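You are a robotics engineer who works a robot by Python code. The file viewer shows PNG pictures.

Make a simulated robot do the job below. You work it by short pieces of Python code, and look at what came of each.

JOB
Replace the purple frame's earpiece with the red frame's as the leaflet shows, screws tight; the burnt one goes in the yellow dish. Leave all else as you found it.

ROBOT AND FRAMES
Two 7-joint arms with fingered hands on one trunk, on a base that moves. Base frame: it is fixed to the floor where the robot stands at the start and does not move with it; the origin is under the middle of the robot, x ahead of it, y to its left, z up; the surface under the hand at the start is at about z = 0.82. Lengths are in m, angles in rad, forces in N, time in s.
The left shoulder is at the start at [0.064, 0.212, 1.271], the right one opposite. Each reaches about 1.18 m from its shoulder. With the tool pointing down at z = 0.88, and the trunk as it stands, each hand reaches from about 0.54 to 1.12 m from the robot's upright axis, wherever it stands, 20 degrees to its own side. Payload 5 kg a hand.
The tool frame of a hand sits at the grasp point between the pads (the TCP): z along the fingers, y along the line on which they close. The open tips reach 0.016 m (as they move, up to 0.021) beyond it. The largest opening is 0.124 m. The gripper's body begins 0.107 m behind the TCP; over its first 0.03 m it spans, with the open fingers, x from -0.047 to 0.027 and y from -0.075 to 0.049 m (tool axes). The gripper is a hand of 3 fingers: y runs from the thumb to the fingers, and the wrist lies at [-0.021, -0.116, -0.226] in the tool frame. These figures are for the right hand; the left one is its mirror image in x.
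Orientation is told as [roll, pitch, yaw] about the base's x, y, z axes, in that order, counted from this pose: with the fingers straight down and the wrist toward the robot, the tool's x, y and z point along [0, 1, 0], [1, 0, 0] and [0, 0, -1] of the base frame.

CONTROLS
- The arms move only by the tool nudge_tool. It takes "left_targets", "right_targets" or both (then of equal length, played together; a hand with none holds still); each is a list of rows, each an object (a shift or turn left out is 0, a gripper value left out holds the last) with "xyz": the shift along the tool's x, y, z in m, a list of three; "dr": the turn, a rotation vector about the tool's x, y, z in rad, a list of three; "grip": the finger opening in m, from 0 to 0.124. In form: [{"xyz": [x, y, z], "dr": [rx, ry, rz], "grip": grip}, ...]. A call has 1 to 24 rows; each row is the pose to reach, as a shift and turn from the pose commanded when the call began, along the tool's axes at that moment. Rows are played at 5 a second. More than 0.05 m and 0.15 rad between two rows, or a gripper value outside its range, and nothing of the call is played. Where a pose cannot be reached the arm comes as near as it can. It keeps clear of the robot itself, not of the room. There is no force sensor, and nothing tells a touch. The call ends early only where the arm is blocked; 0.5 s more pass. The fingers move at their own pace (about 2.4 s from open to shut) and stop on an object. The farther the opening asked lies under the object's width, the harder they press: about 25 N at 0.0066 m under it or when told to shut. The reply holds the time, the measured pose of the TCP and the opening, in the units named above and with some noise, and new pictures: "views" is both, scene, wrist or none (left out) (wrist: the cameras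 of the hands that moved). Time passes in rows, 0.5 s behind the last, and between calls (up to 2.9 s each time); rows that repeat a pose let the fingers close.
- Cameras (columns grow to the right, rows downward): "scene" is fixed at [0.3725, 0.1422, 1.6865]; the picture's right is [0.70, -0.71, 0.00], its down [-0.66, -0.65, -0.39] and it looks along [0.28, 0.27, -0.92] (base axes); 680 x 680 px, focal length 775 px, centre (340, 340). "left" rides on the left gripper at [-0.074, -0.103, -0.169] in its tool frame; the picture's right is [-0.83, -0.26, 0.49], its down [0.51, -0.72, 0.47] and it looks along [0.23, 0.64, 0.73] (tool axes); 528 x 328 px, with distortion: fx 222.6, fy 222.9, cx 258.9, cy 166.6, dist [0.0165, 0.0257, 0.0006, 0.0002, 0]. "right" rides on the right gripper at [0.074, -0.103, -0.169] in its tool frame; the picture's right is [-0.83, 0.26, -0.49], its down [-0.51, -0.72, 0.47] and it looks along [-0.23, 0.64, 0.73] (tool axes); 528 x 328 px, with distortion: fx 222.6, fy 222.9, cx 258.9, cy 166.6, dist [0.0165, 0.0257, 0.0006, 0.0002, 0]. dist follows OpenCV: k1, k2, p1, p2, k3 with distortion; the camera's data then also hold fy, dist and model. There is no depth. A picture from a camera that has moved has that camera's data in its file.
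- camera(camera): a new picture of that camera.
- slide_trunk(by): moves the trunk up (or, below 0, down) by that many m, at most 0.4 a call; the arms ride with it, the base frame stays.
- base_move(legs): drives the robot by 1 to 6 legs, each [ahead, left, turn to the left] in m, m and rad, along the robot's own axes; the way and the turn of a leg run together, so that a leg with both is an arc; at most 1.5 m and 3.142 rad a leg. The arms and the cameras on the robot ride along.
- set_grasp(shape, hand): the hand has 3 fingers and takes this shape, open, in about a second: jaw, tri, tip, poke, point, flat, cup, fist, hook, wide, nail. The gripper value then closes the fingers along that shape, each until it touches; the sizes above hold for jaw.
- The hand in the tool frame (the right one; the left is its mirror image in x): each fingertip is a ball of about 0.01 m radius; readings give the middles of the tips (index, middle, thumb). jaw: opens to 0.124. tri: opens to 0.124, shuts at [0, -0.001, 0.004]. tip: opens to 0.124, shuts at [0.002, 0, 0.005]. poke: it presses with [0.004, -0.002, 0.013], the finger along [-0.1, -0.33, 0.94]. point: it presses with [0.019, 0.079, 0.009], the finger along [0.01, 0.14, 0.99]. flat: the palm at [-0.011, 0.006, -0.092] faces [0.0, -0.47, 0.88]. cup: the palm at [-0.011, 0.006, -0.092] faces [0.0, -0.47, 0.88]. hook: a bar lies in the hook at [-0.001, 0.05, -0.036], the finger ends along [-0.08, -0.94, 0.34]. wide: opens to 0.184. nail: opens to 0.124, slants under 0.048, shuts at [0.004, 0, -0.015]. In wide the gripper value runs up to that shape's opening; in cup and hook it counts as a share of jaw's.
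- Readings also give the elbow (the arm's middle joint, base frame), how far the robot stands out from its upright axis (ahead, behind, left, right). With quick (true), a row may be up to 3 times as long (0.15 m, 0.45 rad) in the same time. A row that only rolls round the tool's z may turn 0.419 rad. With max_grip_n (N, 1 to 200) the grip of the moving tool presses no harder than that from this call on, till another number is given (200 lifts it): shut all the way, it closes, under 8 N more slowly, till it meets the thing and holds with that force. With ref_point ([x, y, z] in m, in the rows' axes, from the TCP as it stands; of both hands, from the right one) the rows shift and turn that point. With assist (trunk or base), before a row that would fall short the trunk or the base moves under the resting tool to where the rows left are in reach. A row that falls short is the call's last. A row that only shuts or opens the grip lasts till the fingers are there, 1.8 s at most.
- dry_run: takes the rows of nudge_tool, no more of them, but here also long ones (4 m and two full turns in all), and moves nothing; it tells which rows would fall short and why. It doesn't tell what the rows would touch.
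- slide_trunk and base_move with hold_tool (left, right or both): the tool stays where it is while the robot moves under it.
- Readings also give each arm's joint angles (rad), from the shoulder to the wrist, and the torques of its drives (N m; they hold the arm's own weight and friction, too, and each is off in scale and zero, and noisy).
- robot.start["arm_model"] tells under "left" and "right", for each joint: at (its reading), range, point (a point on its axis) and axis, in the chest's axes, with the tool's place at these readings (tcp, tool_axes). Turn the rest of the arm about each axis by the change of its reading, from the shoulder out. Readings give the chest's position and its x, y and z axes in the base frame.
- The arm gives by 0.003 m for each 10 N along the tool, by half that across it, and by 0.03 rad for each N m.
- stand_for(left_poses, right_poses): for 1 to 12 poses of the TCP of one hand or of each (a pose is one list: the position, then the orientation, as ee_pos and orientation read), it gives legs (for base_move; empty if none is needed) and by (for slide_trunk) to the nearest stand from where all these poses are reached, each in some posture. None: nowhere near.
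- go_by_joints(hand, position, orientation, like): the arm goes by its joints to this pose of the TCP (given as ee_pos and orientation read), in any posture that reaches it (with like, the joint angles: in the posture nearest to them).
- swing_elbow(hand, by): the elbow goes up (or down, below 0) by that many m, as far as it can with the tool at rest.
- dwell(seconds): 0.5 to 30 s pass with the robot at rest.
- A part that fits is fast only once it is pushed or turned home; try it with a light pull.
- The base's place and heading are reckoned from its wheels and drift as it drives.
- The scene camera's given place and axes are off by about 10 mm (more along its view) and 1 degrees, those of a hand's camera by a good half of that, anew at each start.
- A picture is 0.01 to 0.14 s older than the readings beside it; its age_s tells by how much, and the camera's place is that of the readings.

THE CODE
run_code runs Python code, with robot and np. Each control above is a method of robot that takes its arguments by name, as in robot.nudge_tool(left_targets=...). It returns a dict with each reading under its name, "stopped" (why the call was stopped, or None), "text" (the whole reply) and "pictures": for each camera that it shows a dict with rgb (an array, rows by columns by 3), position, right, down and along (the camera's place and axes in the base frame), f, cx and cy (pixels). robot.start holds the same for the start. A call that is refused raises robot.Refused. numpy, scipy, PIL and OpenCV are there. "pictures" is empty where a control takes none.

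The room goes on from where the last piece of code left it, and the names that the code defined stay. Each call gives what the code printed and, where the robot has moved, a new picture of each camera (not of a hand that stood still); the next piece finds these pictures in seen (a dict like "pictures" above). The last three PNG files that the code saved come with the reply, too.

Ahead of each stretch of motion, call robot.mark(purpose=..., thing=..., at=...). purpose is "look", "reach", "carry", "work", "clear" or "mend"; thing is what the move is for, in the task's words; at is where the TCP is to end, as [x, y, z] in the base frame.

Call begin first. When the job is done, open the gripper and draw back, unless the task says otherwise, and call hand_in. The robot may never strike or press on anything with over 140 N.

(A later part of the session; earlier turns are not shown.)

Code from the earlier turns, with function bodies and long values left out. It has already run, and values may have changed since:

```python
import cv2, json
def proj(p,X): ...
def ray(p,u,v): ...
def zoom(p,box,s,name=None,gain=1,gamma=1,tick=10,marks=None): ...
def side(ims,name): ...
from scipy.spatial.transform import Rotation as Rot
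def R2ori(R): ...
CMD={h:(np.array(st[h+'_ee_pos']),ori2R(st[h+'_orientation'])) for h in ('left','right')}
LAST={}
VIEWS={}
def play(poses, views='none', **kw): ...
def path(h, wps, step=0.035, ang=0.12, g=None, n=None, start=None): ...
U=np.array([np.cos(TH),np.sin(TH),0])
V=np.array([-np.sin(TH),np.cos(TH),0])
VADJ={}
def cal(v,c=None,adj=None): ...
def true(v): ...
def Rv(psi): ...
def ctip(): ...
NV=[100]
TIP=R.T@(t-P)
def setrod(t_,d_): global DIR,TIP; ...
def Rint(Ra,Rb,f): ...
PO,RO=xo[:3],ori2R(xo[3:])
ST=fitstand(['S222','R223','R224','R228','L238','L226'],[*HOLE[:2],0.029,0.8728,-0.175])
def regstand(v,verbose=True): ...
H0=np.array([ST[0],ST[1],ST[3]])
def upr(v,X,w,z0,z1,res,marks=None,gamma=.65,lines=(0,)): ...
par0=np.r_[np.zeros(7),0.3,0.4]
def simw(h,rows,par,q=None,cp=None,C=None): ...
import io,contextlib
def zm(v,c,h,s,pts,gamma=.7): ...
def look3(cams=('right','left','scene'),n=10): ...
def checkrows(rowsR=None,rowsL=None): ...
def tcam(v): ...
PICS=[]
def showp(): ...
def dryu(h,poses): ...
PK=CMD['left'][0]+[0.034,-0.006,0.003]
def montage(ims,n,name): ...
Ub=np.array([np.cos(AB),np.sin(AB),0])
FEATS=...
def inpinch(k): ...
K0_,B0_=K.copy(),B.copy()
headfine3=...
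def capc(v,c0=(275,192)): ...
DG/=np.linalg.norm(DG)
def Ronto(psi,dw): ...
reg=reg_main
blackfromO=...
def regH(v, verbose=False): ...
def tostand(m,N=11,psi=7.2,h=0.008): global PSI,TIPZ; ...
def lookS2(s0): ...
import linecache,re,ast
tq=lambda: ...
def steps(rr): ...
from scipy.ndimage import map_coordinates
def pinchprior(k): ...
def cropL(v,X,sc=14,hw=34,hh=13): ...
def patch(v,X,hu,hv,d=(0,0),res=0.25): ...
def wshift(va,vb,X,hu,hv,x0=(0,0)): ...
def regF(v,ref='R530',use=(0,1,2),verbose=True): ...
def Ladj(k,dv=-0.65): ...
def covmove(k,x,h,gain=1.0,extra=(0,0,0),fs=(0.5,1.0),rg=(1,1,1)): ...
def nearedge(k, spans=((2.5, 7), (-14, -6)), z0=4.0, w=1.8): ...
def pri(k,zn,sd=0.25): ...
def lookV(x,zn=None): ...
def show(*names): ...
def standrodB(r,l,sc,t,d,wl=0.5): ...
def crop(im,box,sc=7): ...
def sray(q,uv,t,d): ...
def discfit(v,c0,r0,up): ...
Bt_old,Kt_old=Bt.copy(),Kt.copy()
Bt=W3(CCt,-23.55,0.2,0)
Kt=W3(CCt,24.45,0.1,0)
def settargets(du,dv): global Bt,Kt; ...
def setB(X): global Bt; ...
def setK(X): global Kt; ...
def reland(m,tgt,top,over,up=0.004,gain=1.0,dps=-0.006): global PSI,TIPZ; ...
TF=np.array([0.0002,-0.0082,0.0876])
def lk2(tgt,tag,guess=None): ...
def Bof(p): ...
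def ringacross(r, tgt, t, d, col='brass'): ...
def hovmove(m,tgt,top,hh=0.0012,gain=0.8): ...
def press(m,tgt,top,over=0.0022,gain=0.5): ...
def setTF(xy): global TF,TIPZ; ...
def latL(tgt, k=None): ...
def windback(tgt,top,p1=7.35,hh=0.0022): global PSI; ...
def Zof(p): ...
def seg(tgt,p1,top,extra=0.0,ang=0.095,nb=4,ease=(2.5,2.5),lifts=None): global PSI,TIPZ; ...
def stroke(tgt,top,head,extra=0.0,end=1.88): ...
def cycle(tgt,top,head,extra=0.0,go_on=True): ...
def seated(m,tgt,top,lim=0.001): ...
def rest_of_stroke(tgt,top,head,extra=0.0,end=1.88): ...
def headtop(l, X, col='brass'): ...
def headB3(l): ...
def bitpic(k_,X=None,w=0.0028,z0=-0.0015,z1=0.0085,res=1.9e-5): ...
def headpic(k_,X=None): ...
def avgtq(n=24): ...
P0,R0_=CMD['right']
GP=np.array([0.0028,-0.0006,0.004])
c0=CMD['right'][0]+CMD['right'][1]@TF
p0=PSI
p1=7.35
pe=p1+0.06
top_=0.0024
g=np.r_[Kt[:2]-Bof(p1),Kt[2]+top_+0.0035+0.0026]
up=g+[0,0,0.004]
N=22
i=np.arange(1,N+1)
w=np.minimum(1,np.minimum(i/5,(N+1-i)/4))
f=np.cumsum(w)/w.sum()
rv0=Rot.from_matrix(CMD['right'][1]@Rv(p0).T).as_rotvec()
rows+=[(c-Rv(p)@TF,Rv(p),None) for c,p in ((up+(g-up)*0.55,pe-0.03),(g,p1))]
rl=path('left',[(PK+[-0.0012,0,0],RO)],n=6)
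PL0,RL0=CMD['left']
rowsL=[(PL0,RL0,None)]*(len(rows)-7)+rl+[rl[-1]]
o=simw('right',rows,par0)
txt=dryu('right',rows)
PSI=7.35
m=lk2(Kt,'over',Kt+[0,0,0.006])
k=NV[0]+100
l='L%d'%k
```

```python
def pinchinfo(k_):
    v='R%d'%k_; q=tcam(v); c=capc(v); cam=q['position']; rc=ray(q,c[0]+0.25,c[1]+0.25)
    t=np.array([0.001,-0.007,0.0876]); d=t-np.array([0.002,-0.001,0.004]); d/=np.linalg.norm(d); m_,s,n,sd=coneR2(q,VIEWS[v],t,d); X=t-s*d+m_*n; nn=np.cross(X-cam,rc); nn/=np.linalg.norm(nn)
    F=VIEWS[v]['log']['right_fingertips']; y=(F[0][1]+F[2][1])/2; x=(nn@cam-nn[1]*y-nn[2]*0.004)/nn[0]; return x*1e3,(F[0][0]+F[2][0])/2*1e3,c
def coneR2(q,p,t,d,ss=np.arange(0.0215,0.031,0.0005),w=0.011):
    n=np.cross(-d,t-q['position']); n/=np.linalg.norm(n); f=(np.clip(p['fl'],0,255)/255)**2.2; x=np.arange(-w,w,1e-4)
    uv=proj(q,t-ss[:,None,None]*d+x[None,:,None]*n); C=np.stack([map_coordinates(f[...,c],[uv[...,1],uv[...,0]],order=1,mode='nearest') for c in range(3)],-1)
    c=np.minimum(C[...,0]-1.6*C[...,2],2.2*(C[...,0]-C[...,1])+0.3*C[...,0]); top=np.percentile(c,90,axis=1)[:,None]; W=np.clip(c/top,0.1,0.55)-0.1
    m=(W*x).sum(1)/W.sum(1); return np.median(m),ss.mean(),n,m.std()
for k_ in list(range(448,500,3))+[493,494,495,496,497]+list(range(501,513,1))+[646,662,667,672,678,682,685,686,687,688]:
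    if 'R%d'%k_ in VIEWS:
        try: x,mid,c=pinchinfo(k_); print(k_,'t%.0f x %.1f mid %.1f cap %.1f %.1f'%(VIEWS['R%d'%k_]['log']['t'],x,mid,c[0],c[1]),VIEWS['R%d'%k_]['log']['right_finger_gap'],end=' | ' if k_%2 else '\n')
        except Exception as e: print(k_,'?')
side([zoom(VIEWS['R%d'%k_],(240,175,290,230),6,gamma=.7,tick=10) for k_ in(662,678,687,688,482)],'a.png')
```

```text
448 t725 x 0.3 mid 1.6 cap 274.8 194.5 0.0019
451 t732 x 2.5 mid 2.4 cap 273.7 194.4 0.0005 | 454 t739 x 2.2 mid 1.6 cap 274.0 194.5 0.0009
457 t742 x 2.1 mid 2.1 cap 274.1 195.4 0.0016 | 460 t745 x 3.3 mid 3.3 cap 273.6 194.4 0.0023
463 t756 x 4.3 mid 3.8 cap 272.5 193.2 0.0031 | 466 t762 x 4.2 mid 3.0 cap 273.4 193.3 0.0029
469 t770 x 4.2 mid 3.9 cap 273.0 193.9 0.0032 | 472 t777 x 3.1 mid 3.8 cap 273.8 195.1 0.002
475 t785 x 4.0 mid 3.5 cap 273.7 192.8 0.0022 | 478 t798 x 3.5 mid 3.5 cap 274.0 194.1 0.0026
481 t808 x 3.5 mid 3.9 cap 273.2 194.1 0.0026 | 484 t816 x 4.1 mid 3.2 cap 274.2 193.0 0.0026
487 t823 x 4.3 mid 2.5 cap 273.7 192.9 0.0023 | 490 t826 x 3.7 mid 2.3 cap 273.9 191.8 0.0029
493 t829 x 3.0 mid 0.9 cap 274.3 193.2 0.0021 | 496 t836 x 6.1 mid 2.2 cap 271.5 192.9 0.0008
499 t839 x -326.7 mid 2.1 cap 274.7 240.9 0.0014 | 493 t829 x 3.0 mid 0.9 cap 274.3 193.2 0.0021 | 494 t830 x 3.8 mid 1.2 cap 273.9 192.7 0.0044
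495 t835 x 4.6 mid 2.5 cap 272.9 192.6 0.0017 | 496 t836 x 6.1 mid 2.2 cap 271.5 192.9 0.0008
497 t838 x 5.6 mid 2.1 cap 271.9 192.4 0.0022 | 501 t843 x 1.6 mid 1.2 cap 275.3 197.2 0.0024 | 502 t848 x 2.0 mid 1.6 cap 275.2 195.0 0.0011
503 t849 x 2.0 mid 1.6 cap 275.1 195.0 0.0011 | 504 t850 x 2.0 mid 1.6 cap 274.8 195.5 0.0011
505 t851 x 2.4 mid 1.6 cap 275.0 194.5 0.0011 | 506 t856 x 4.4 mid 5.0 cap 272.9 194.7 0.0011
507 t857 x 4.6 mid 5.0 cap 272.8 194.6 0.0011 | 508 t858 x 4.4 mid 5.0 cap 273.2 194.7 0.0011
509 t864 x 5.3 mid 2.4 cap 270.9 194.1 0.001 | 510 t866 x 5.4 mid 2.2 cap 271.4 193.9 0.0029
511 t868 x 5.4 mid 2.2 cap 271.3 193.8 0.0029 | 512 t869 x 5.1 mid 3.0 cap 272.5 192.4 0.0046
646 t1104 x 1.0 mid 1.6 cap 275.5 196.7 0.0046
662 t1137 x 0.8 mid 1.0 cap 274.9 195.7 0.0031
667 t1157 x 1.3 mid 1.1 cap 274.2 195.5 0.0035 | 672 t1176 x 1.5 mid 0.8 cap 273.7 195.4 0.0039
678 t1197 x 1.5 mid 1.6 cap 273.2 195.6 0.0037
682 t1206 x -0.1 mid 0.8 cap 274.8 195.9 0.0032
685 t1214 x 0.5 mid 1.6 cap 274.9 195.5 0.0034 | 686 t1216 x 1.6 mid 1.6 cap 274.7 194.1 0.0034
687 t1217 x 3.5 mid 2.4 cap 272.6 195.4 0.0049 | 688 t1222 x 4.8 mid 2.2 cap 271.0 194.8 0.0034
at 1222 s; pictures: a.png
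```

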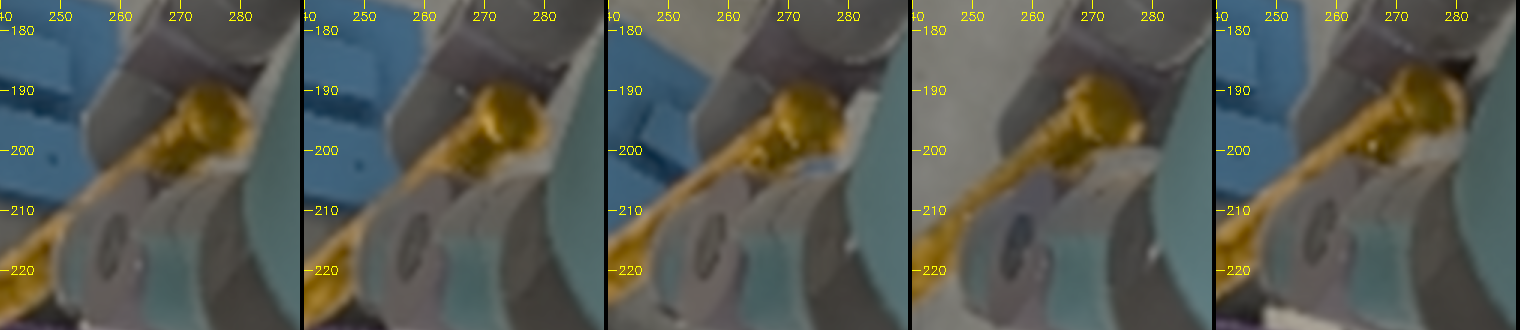

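```python
best=[]
for v in VIEWS:
    if v[0]=='R' and VIEWS[v] is not None and v[1:].isdigit():
        try:
            q=cal(v); dv=H0-q['position']; uv=proj(q,H0)
            if dv@q['along']>0.05 and 10<uv[0]<518 and 10<uv[1]<318: best.append((round(float(np.hypot(*dv[:2])/-dv[2]),2),v,round(float(-dv[2]),3),np.round(uv).tolist()))
        except Exception: pass
best=sorted([b for b in best if b[0]>0]); print(best[:25])
def holepic(v):
    q=cal(v); a=np.arange(0.014,-0.014,-8e-5); X=H0+a[:,None,None]*U+a[None,:,None]*V; uv=proj(q,X).astype(np.float32); im=cv2.remap(VIEWS[v]['fl'].astype(np.float32),uv[...,0],uv[...,1],cv2.INTER_LANCZOS4); im=np.ascontiguousarray((np.clip(im/70,0,1)**0.7*255).astype(np.uint8)); cv2.putText(im,v,(3,14),0,.5,(255,0,0),1)
    for dz,col in ((0.03,(0,255,0)),(0.046,(0,200,255))):
        c=q['position']; Y=c+(H0-[0,0,dz]-c)*(H0[2]-c[2])/(H0[2]-dz-c[2]); cv2.drawMarker(im,(int((0.014-(Y-H0)@V)/8e-5),int((0.014-(Y-H0)@U)/8e-5)),col,cv2.MARKER_CROSS,7,1)
    return im
sel=[b[1] for b in best][:40:4]; montage([holepic(v) for v in sel],5,'a.png')
```

```text
[(0.05, 'R449', 0.237, [109.0, 317.0]), (0.08, 'R450', 0.233, [98.0, 307.0]), (0.09, 'R494', 0.222, [99.0, 312.0]), (0.1, 'R493', 0.225, [95.0, 302.0]), (0.1, 'R518', 0.235, [95.0, 298.0]), (0.11, 'R451', 0.233, [98.0, 298.0]), (0.11, 'R490', 0.228, [89.0, 283.0]), (0.11, 'R492', 0.22, [93.0, 299.0]), (0.12, 'R491', 0.225, [89.0, 294.0]), (0.13, 'R384', 0.237, [88.0, 271.0]), (0.13, 'R452', 0.234, [96.0, 288.0]), (0.14, 'R519', 0.228, [93.0, 288.0]), (0.15, 'R378', 0.234, [91.0, 275.0]), (0.15, 'R408', 0.232, [93.0, 275.0]), (0.15, 'R409', 0.235, [96.0, 272.0]), (0.15, 'R412', 0.231, [94.0, 274.0]), (0.15, 'R489', 0.221, [87.0, 280.0]), (0.16, 'R400', 0.27, [233.0, 224.0]), (0.16, 'R453',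 0.232, [93.0, 279.0]), (0.17, 'R488', 0.224, [88.0, 273.0]), (0.17, 'R506', 0.225, [88.0, 286.0]), (0.18, 'R401', 0.267, [236.0, 222.0]), (0.18, 'R402', 0.268, [235.0, 223.0]), (0.18, 'R462', 0.224, [86.0, 273.0]), (0.18, 'R487', 0.219, [81.0, 272.0])]
at 1222 s; pictures: a.png
```

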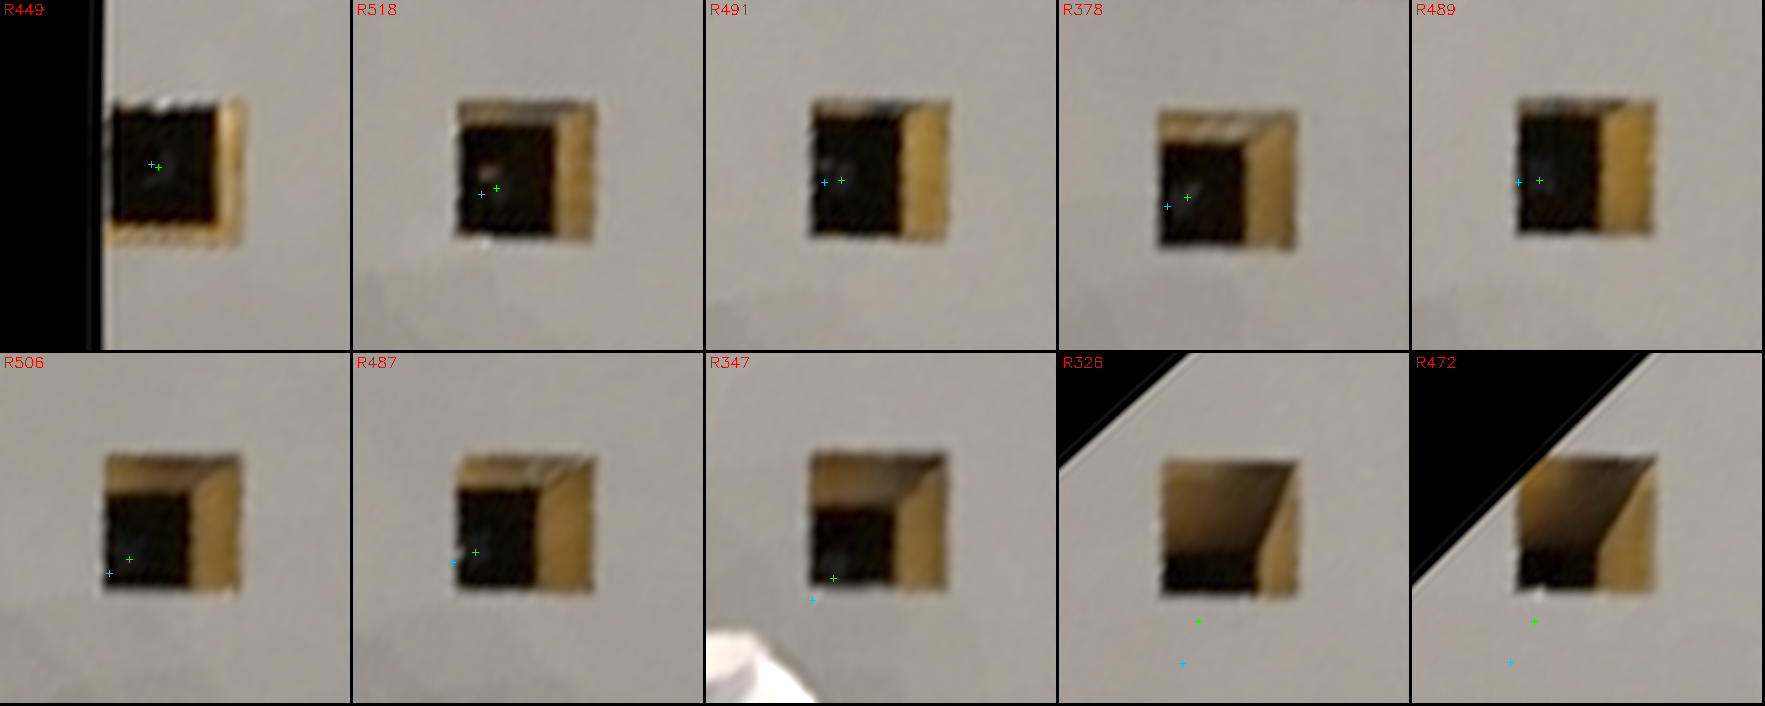

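```python
def floorpic(v,dz=0.030,hi=9):
    q=cal(v); a=np.arange(0.008,-0.008,-5e-5); X=H0-[0,0,dz]+a[:,None,None]*U+a[None,:,None]*V; uv=proj(q,X).astype(np.float32); raw=cv2.remap(VIEWS[v]['fl'].astype(np.float32),uv[...,0],uv[...,1],cv2.INTER_LANCZOS4); c=np.median(raw[130:190,130:190])
    im=np.ascontiguousarray((np.clip(raw/hi,0,1)*255).astype(np.uint8)); cv2.putText(im,'%s %.1f'%(v,c),(3,14),0,.5,(255,0,0),1)
    for a_ in range(-6,7,2):
        for b_ in range(-6,7,2): cv2.circle(im,(160-b_*20,160-a_*20),1,(0,255,255),-1)
    return im
montage([floorpic(v) for v in ('R449','R450','R494','R493','R518','R451','R490','R492','R491','R384','R452','R519','R378','R408','R409')],5,'a.png'); print(U,V,Ub,ST)
```

```text
[ 0.9847 -0.1741  0.    ] [0.1741 0.9847 0.    ] [ 0.9826 -0.1859  0.    ] [ 0.6925  0.3576  0.0318  0.8723 -0.1872]
at 1222 s; pictures: a.png
```

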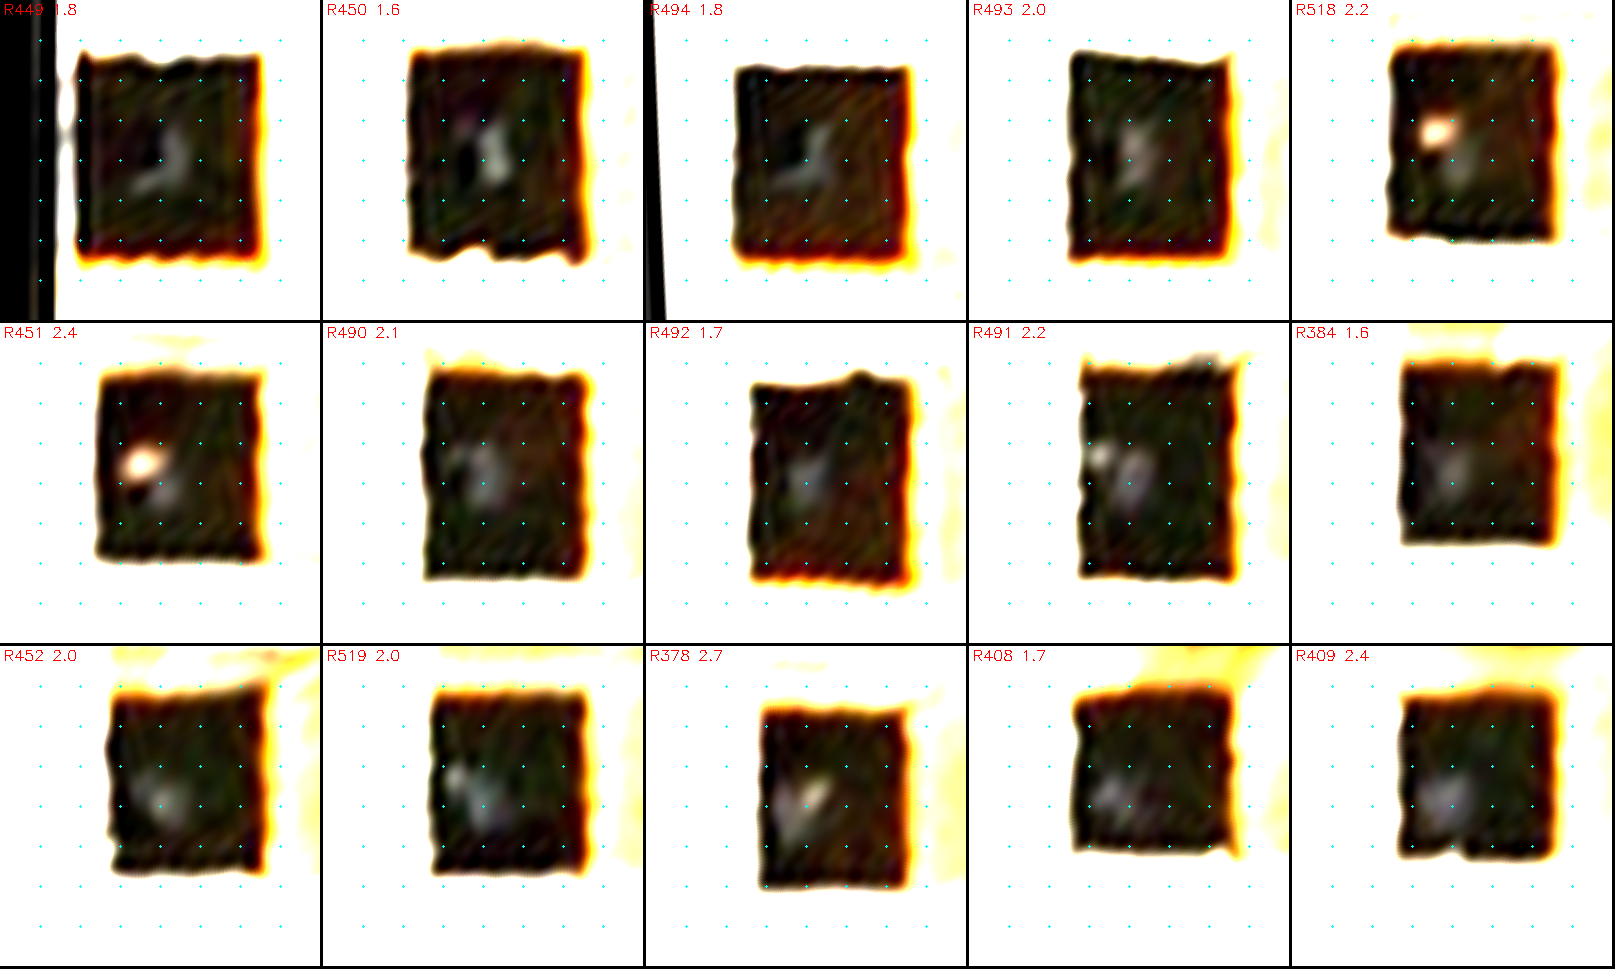

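```python
import time
SRC={k_:''.join(v_[2]) for k_,v_ in linecache.cache.items() if k_.startswith('code') and len(v_)>2}
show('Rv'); print(np.round(m[2]*1e3,1),np.round(m[3],3),GP)
robot.mark(purpose='mend',thing='screwdriver',at=[float(x) for x in H0+[0,0,0.09]])
tt=m[2].copy(); GP=np.array([0.0046,-0.001,0.004]); dd=tt-GP; dd/=np.linalg.norm(dd); print(dd)
tostand((m[0],m[1],tt,dd),N=12); t,d,xy=lookS2(0.022); print(LAST['right_fingertips'],LAST['stopped'],pinchinfo(NV[0]+100))
```

```text
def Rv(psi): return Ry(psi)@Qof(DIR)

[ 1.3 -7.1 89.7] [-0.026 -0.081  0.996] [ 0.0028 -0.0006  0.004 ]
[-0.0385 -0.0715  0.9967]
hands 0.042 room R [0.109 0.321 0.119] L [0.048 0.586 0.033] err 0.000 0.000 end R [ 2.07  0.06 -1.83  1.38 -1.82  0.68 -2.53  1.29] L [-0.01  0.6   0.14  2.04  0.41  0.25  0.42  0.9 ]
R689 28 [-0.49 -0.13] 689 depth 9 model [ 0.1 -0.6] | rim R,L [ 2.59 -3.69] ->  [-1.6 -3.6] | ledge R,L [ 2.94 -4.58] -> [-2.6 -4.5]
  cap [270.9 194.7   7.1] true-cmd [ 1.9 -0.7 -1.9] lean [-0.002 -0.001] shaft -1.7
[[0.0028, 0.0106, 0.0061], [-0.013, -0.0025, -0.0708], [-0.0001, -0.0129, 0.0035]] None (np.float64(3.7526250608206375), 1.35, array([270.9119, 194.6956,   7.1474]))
at 1225 s; pictures: scene, right, left, a.png
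```

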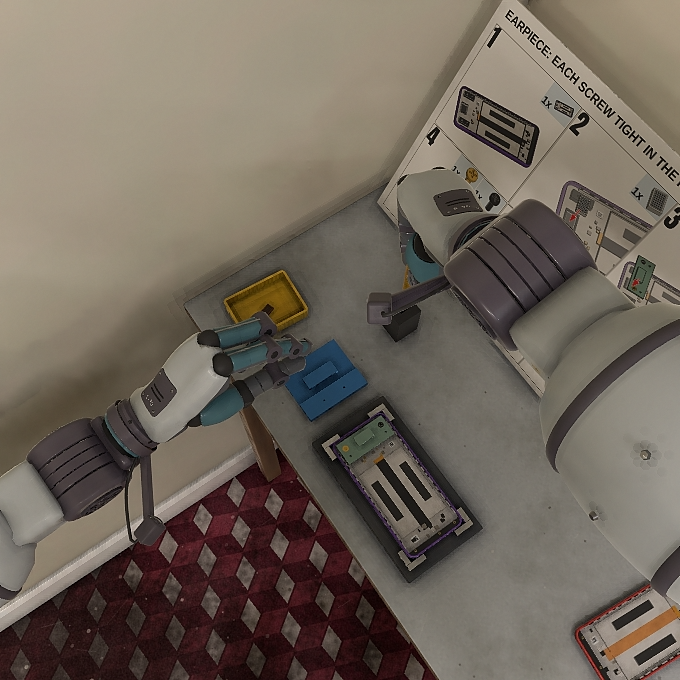

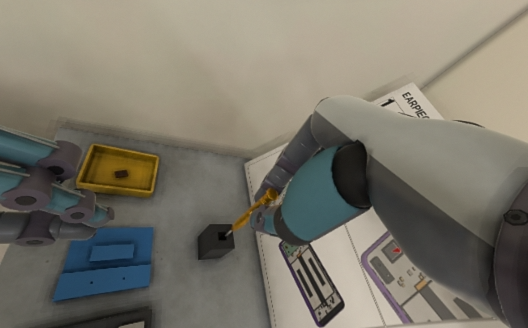

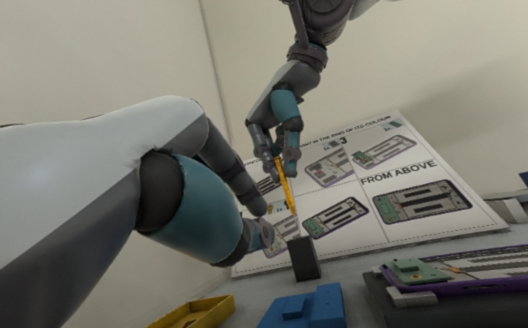

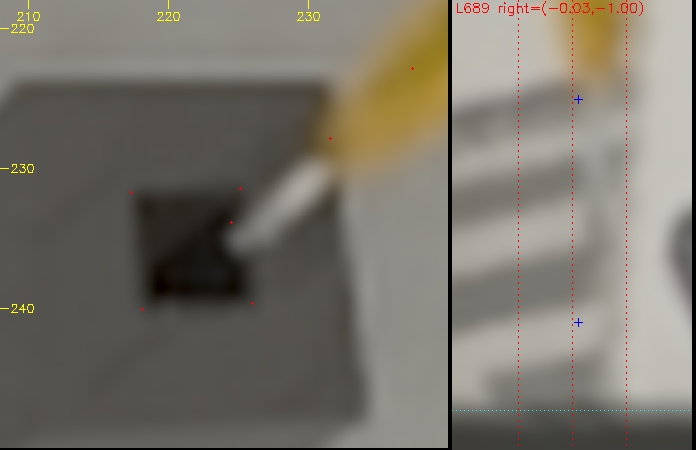

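```python
k=NV[0]+100
def rodfrom(k,xy,L=None):
    P,R=true('R%d'%k); a=H0+np.r_[xy[0]*1e-3,0]; b=H0+np.r_[xy[1]*1e-3,-0.028]; d=(b-a)/np.linalg.norm(b-a); at_,dt=R.T@(a-P),R.T@d
    g=at_+dt*(0.004-at_[2])/dt[2]; tt=at_+dt*(0.0868-at_[2])/dt[2]; print('tool tip',np.round(tt*1e3,1),'pinch',np.round(g*1e3,1),'dir',np.round(dt,3),'lean',np.round(d[:2],3),'tip-hole',np.round((P+R@tt-H0)*1e3,1)); return tt,dt
tt,dt=rodfrom(k,xy)
P,R=true('R%d'%k); t,d=P+R@tt,R@dt; X=np.array([t-s*d for s in(0,.01,.0223,.039,.05,.06,0.08,0.1106)])
side([zm('R%d'%k,np.round(proj(cal('R%d'%k),t-0.03*d)),30,9,proj(cal('R%d'%k),X),gamma=.6),zm('L%d'%k,np.round(proj(cal('L%d'%k),t-0.045*d)),50,6,proj(cal('L%d'%k),X),gamma=.7)],'a.png'); print(VADJ['R%d'%k]*1e3,VADJ['L%d'%k]*1e3,VADJ['L309']*1e3)
```

```text
tool tip [ 0.8 -9.9 86.8] pinch [ 3.3 -0.3  4. ] dir [-0.029 -0.115  0.993] lean [-0.035 -0.03 ] tip-hole [-1.2 -3.3 11.5]
[ 0.2325  1.4043 -0.2169  0.0091 -0.1971  0.3454] [-0.0868  0.8028  0.5974  0.0656  0.0063  0.1284] [-0.0862  0.8495  0.6415  0.0385 -0.0393  0.1293]
at 1225 s; pictures: a.png
```

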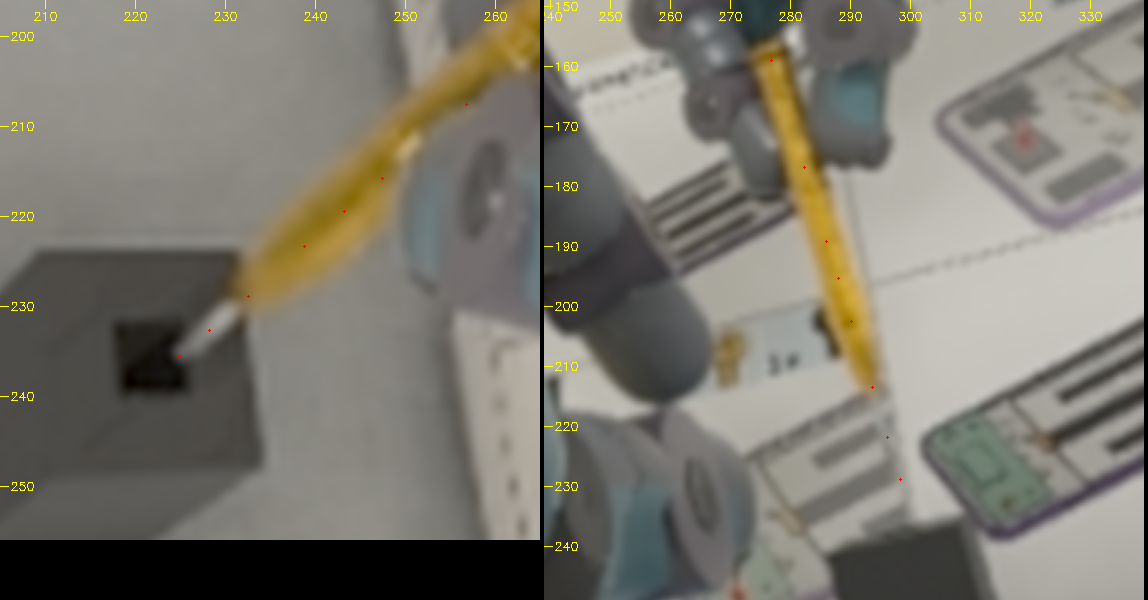

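```python
BORE=0.0002*U+0.0004*V
P,R=true('R%d'%k); eR=R@CMD['right'][1].T; eP=(P+R@tt)-(CMD['right'][0]+CMD['right'][1]@tt)
setrod(tt,dt); TIPZ=TIP.copy(); GP=np.array([0.0033,-0.0003,0.004]); R0_=CMD['right'][1]; R1=eR.T@Rv(7.2); c0=ctip(); g=H0+BORE-eP; rows=[]
for f,z in((0.35,10.5),(0.8,8),(1,3.5),(1,-4),(1,-13),(1,-20),(1,-24)):
    c=c0+(g-c0)*f; c[2]=g[2]+z*1e-3; Rr=Rint(R0_,R1,f); rows.append((c-Rr@TIP,Rr,None))
play({'right':rows}); t,d,xy=lookS2(0.028); k=NV[0]+100; rodfrom(k,xy); print(LAST['right_fingertips'],LAST['stopped'],np.round(BORE*1e3,2))
```

```text
R690 12 [-0.55  0.39] 690 depth -25 model [-0.4  1.6] | rim R,L [-2.07  1.19] ->  [-2.3  1.2] | ledge R,L [-2.26  1.18] -> [-2.7  1.2]
  cap [270.8 194.7   7.2] true-cmd [ 1.2  0.4 -3. ] lean [-0.     0.002] shaft -2.67
tool tip [  2.4 -11.6  86.8] pinch [ 3.9 -1.   4. ] dir [-0.018 -0.126  0.992] lean [-0.016  0.   ] tip-hole [ -2.7   1.2 -25.3]
[[0.0028, 0.0106, 0.0061], [-0.013, -0.0025, -0.0708], [-0.0001, -0.0129, 0.0035]] None [0.27 0.36 0.  ]
at 1227 s; pictures: scene, right, a.png
```

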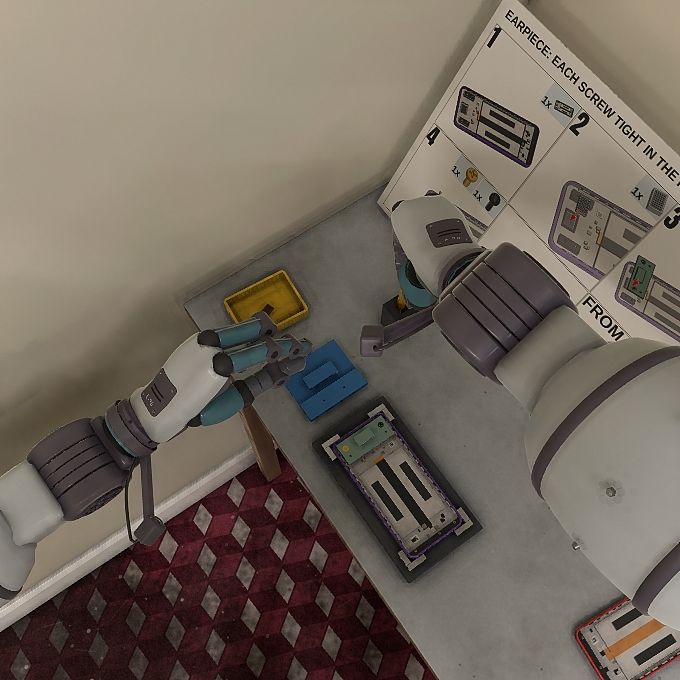

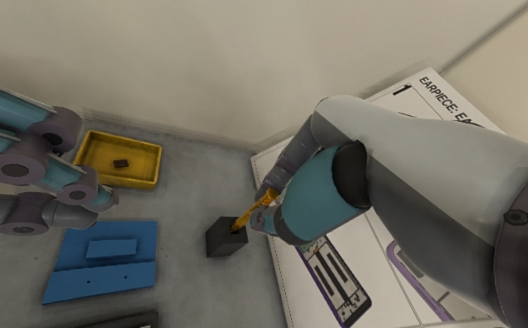

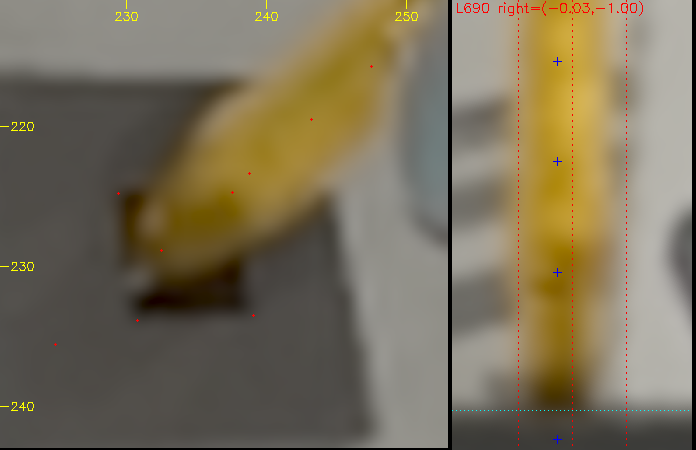

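```python
P0,R0_=CMD['right']; sh=np.array([0.0017,-0.0007,0])
play({'right':[(P0+sh*f+[0,0,-z*1e-3],R0_,None) for f,z in((0.7,0.5),(1,2),(1,3))]}); t,d,xy=lookS2(0.031); k=NV[0]+100; rodfrom(k,xy)
```

```text
R691 12 [-0.64  0.08] 691 depth -26 model [1.1 0.2] | rim R,L [0.1  0.38] ->  [1.  0.4] | ledge R,L [0.02 0.33] -> [0.7 0.3]
  cap [270.8 194.5   7.3] true-cmd [ 1.  -0.3 -1.1] lean [-0.     0.002] shaft -1.29
tool tip [  1.2 -10.1  86.8] pinch [3.2 0.2 4. ] dir [-0.024 -0.123  0.992] lean [-0.009 -0.001] tip-hole [  0.7   0.3 -26.2]
at 1228 s; pictures: scene, a.png
```

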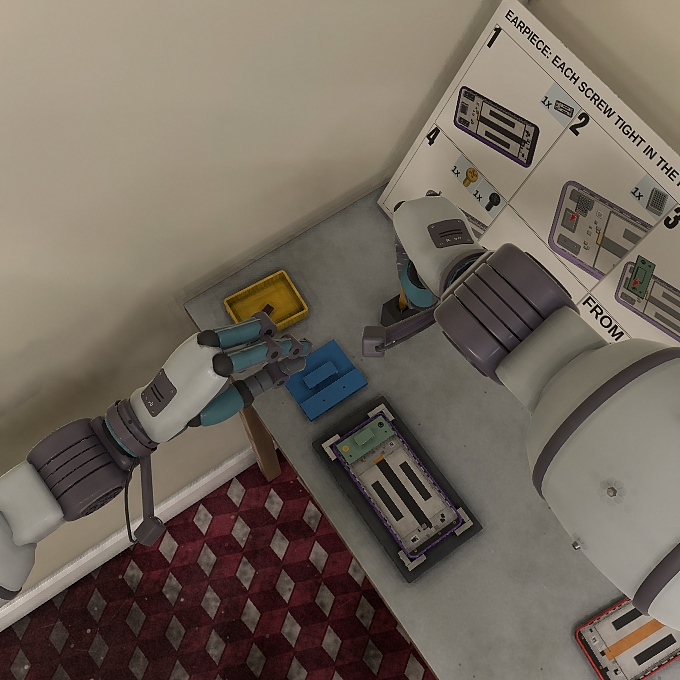

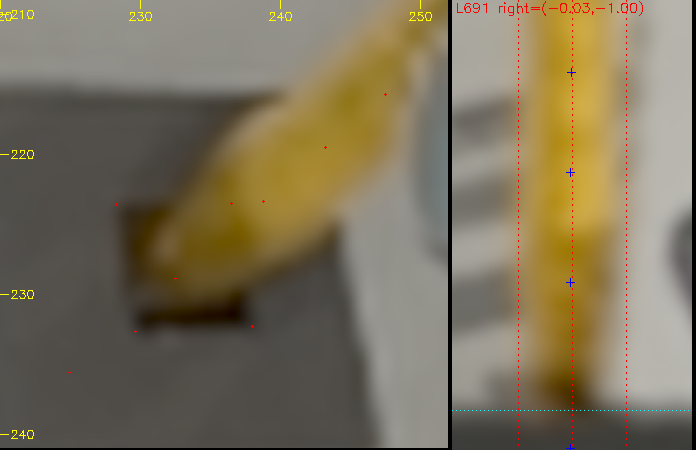

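```python
P0,R0_=CMD['right']; sh=np.array([-0.0001,0,0]); print(LAST['right_ee_pos'],np.round(P0,4),tq())
play({'right':[(P0+sh+[0,0,-z*1e-3],R0_,None) for z in(1.5,3.5,5.5,7)]}); t,d,xy=lookS2(0.037); k=NV[0]+100; rodfrom(k,xy); print(LAST['right_ee_pos'],np.round(CMD['right'][0],4),tq(),LAST['right_fingertips'])
```

```text
[0.6964, 0.3531, 0.9361] [0.6952 0.3557 0.9345] [45.51, 2.01, 18.73, -1.97, -0.2, -0.64, 0.24]
R692 8 [-0.88  0.07] 692 depth -29 model [1.1 1.1] | rim R,L [-0.66  0.82] ->  [0.2 0.8] | ledge R,L [-0.46  0.65] -> [0.3 0.6]
  cap [271.5 192.5   7.3] true-cmd [1.  0.3 3.5] lean [0.002 0.006] shaft -2.27
tool tip [  1.2 -10.8  86.8] pinch [ 4.4 -0.6  4. ] dir [-0.038 -0.123  0.992] lean [ 0.004 -0.006] tip-hole [  0.3   0.6 -28.7]
[0.6968, 0.3544, 0.9342] [0.6951 0.3557 0.9275] [37.97, 1.43, 13.16, -2.21, 0.01, 0.43, 0.03] [[0.003, 0.0085, 0.0053], [-0.013, -0.0025, -0.0708], [0.0001, -0.0113, 0.0034]]
at 1229 s; pictures: scene, a.png
```

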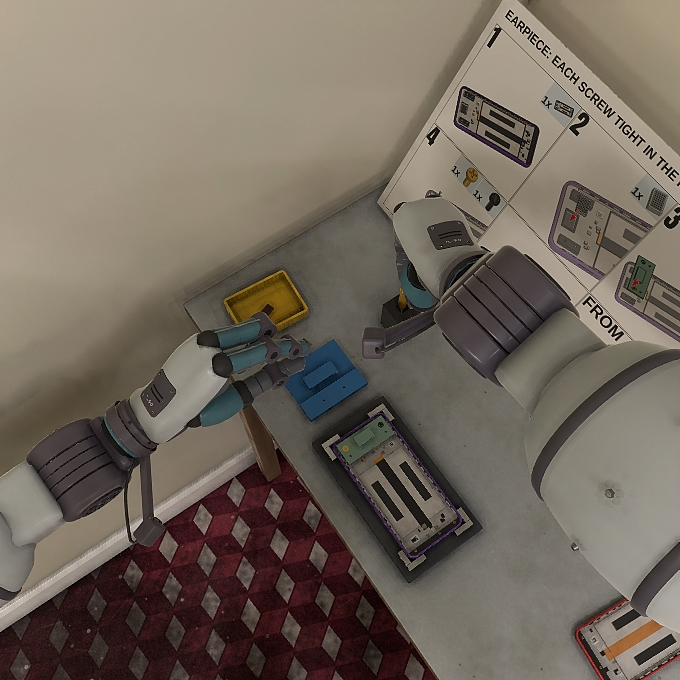

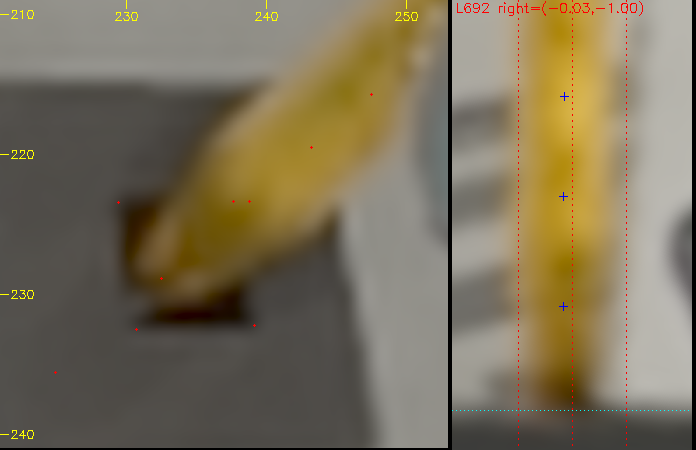

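```python
P0,R0_=CMD['right']
play({'right':[(P0+[0,0,0.0025],R0_,None),(P0+[0,0,0.0048],R0_,None),(P0+[0,0,0.0048],R0_,0.022),(P0+[0,0,0.0048],R0_,0.022)]},max_grip_n=5)
print(LAST['right_fingertips'],LAST['right_finger_gap'],tq())
t,d,xy=lookS2(0.034); k=NV[0]+100; tt,dt=rodfrom(k,xy)
side([zoom(VIEWS['R%d'%k_],(220,175,290,240),7,gamma=.7,tick=10,marks=proj(tcam('R%d'%k_),np.array([0.0012,-0.0005,0.004]))) for k_ in(k,)]+[zoom(VIEWS['L%d'%k],(265,165,325,245),7,gamma=.7)],'b.png')
```

```text
[[0.0016, 0.0206, 0.0049], [-0.0128, -0.005, -0.058], [0.0, -0.0219, 0.0042]] 0.0198 [46.25, 1.33, 19.17, -1.43, -0.17, -1.14, 0.35]
R693 14 [-1.28  0.85] 693 depth -30 model [1.  0.6] | rim R,L [-8.08  2.44] ->  [12.3  2.2] | ledge R,L [-23.24  -0.05] -> [44.2 -0.8]
  cap [ 274.7  240.9 -331.7] true-cmd [ 1.   0.1 -2.3] lean [0.    0.002] shaft 0.25
tool tip [-33.8  15.3  86.8] pinch [ 45.9 -24.    4. ] dir [-0.656  0.324  0.682] lean [ 0.749 -0.071] tip-hole [ 43.8  -0.8 -27.7]
at 1231 s; pictures: scene, right, a.png, b.png
```

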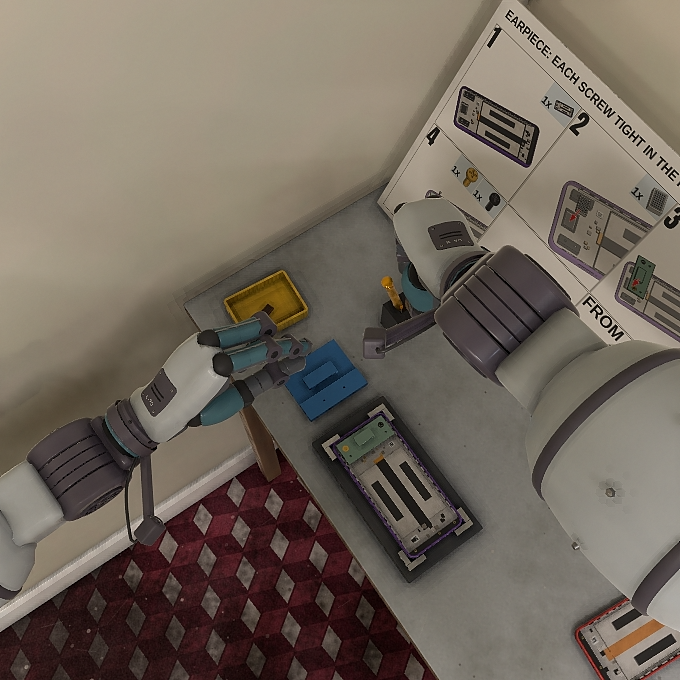

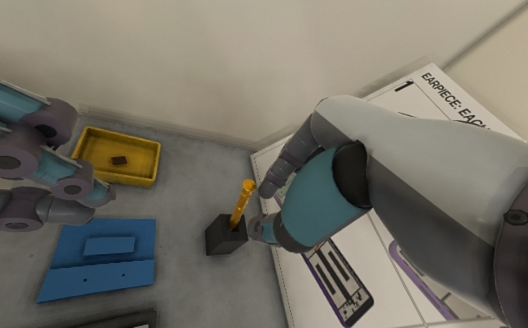

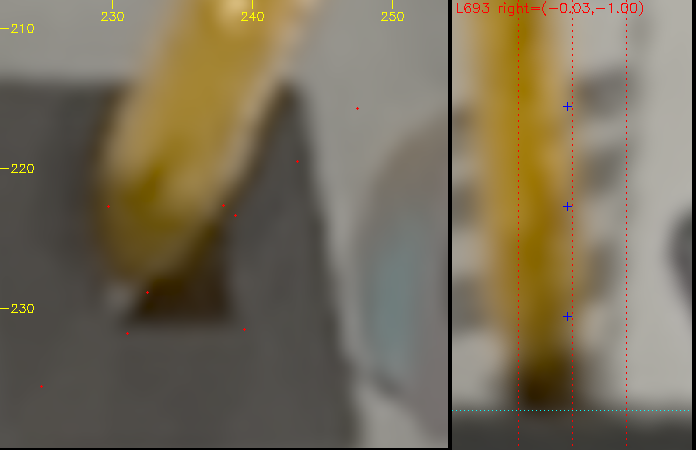

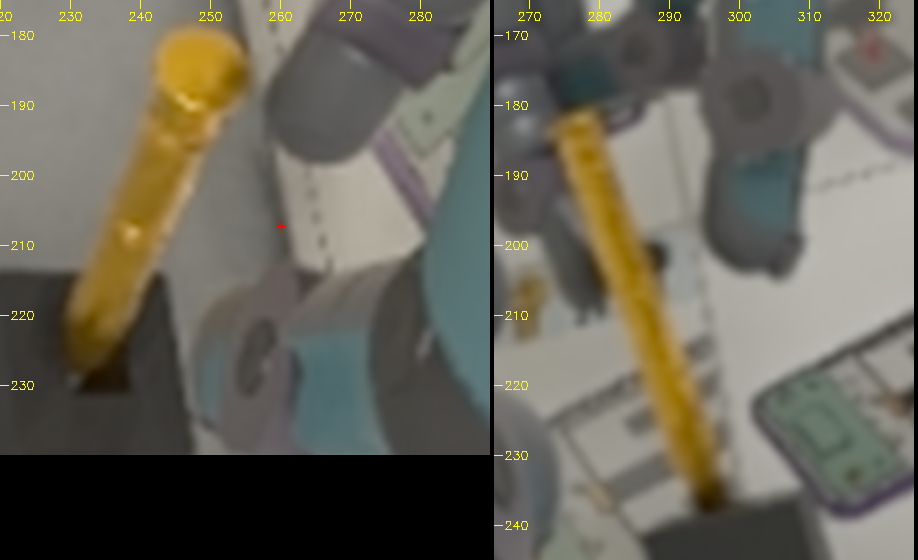

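```python
k=look3(n=8); r_,l_,s_='R%d'%k,'L%d'%k,'S%d'%k
VADJ[r_]=VADJ['R692'].copy(); VADJ[l_]=VADJ['L693'].copy()
with contextlib.redirect_stdout(io.StringIO()): reg(r_); regH(r_); regstand(l_)
print(VADJ[r_]*1e3,VADJ.get(s_))
VADJ[s_]=np.zeros(6)
cR=discfit(r_,(248.5,185),6.2,(0.4,-0.9)); cS=discfit(s_,(387,282),6,(-0.4,-0.9)); print(cR,cS)
def tri2(obs):
    A=np.zeros((3,3)); b=np.zeros(3)
    for v,uv in obs:
        q=cal(v); u_=ray(q,*uv); u_=u_/np.linalg.norm(u_); M=np.eye(3)-np.outer(u_,u_); A+=M; b+=M@q['position']
    return np.linalg.solve(A,b)
C=tri2([(r_,cR[:2]+0.25),(s_,cS[:2]+0.25),(l_,(276.7,182.3))]); print('cap',np.round((C-H0)*1e3,1))
a_=H0+[-0.002,0.002,0]; d=(a_-C)/np.linalg.norm(a_-C); t=C+0.1106*d; print(np.round((t-H0)*1e3,1),d)
t0,d0=standrodB(r_,l_,s_,t,d); print(sray(cal(r_),cR[:2]+0.25,t0,d0),sray(cal(s_),cS[:2]+0.25,t0,d0))
X=np.array([t0-s*d0 for s in(0,.0223,.039,.05,.06,0.0825,0.1106)])
side([zm(v,np.round(proj(cal(v),t0-0.07*d0)),w_,z_,proj(cal(v),X),gamma=.7) for v,w_,z_ in((r_,32,7),(l_,40,6),(s_,28,8))],'a.png')
```

```text
[-1.0465  3.358  -2.0666 -0.0416 -0.2018  0.2123] None
[248.6783 185.5024   7.0798] [386.5804 281.742    5.8354]
cap [-21.9   9.8  80.8]
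[  4.4  -0.5 -26.1] [ 0.2378 -0.093  -0.9668]
tip-hole [  4.3   0.8 -26.2] lean [ 0.23  -0.088] grip point [0.6778 0.3657 0.9261] res [[-0.7, 0.5, -0.4], [-0.5, 0.3, -0.3]]
(0.1093, 0.54) (0.1077, 0.04)
at 1231 s; pictures: a.png
```

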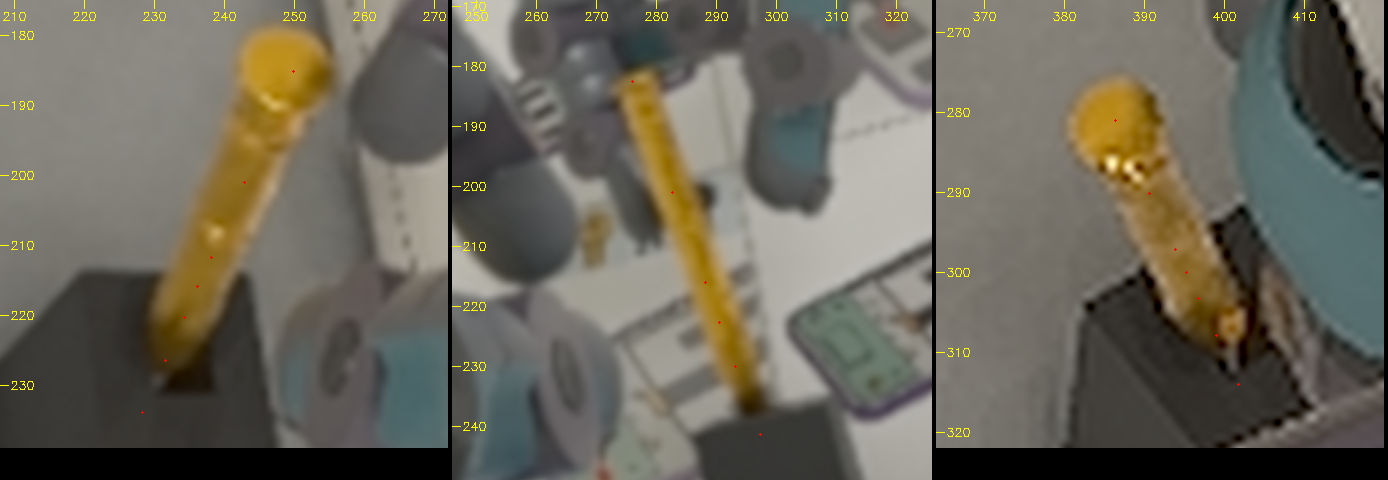

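```python
t0=t0+0.002*d0; GP=np.array([0.0014,-0.0008,0.004]); GP2=GP.copy()
setrod(np.array([0.0004,-0.0049,0.086]),DG); TIPZ=TIP.copy()
RG=Ronto(7.2,d0); P0,R0_=CMD['right']; bias0=np.array([0.0011,0.0002,-0.0026]); Pg=t0-0.0825*d0-RG@np.array([0.0014,-0.0005,0.004])-bias0
xs_=RG[:,0]; rows=[]
for f,off,g_ in((0.15,None,0.03),(0.38,None,0.038),(0.6,-0.018,0.04),(0.82,-0.014,0.04),(0.95,-0.008,0.036),(1,-0.003,0.03),(1,0,0.027),(1,0,0.027)):
    Pm=Pg-0.018*xs_; p=P0+(Pm-P0)*f/0.6 if off is None else Pg+off*xs_; rows.append((p,Rint(R0_,RG,f),g_))
print(np.round(R2ori(RG),2),Pg,[np.round(x[1].T@(t0-0.0825*d0-x[0]-bias0)*1e3,0).tolist() for x in rows],[np.round(x[1].T@(t0-0.11*d0-x[0]-bias0)*1e3,0).tolist() for x in rows])
c=checkrows(rows,None); txt=dryu('right',rows); print(txt)
if c>0.012 and 'every row' in txt:
    robot.mark(purpose='mend',thing='screwdriver',at=[float(x) for x in Pg])
    r=play({'right':rows},max_grip_n=5); k=look3(('right','left'),10)
    with contextlib.redirect_stdout(io.StringIO()): reg('R%d'%k)
    tt,dt,g=inpinch(k); print(LAST['right_fingertips'],LAST['right_finger_gap'],np.round(capc('R%d'%k),1),np.round(capc('R447'),1),np.round(VADJ['R%d'%k]*1e3,1))
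    side([zoom(VIEWS['R%d'%k_],(225,175,290,235),7,gamma=.7,tick=10,marks=proj(tcam('R%d'%k_),GP)) for k_ in(447,k)]+[zoom(VIEWS['L%d'%k],(260,165,320,225),7,gamma=.7)],'a.png')
```

```text
[-0.23 -0.13  0.94] [0.6776 0.365  0.931 ] [[20.0, -3.0, 6.0], [19.0, -2.0, 6.0], [19.0, -1.0, 6.0], [15.0, -1.0, 5.0], [9.0, -1.0, 4.0], [4.0, -1.0, 4.0], [1.0, -1.0, 4.0], [1.0, -1.0, 4.0]] [[26.0, -2.0, -21.0], [24.0, -0.0, -21.0], [22.0, 1.0, -21.0], [17.0, 1.0, -23.0], [10.0, 1.0, -23.0], [5.0, 1.0, -23.0], [2.0, 1.0, -23.0], [2.0, 1.0, -23.0]]
hands 0.077 room R [0.1   0.32  0.106] L [0.055 0.585 0.036] err 0.000 0.000 end R [ 2.07 -0.   -1.92  1.49 -2.29  0.78 -2.21  1.28] L [-0.    0.6   0.14  2.04  0.41  0.24  0.43  0.89]
every row is in reach
695 tool tip [ 1.  -6.3 85.5] dir [-0.022 -0.064  0.998] at pinch [ 2.76 -1.08] pinchx [2.56, 1.95] true-cmd [ 2.7 -0.2 -3.1]
[[0.0013, 0.0226, 0.0048], [-0.012, -0.0049, -0.0572], [0.0002, -0.0228, 0.0041]] 0.0254 [273.8 195.5   7.6] [274.3 194.2   7.1] [ 0.   2.1 -3.1 -0.1  0.   1.2]
at 1232 s; pictures: scene, right, a.png
```

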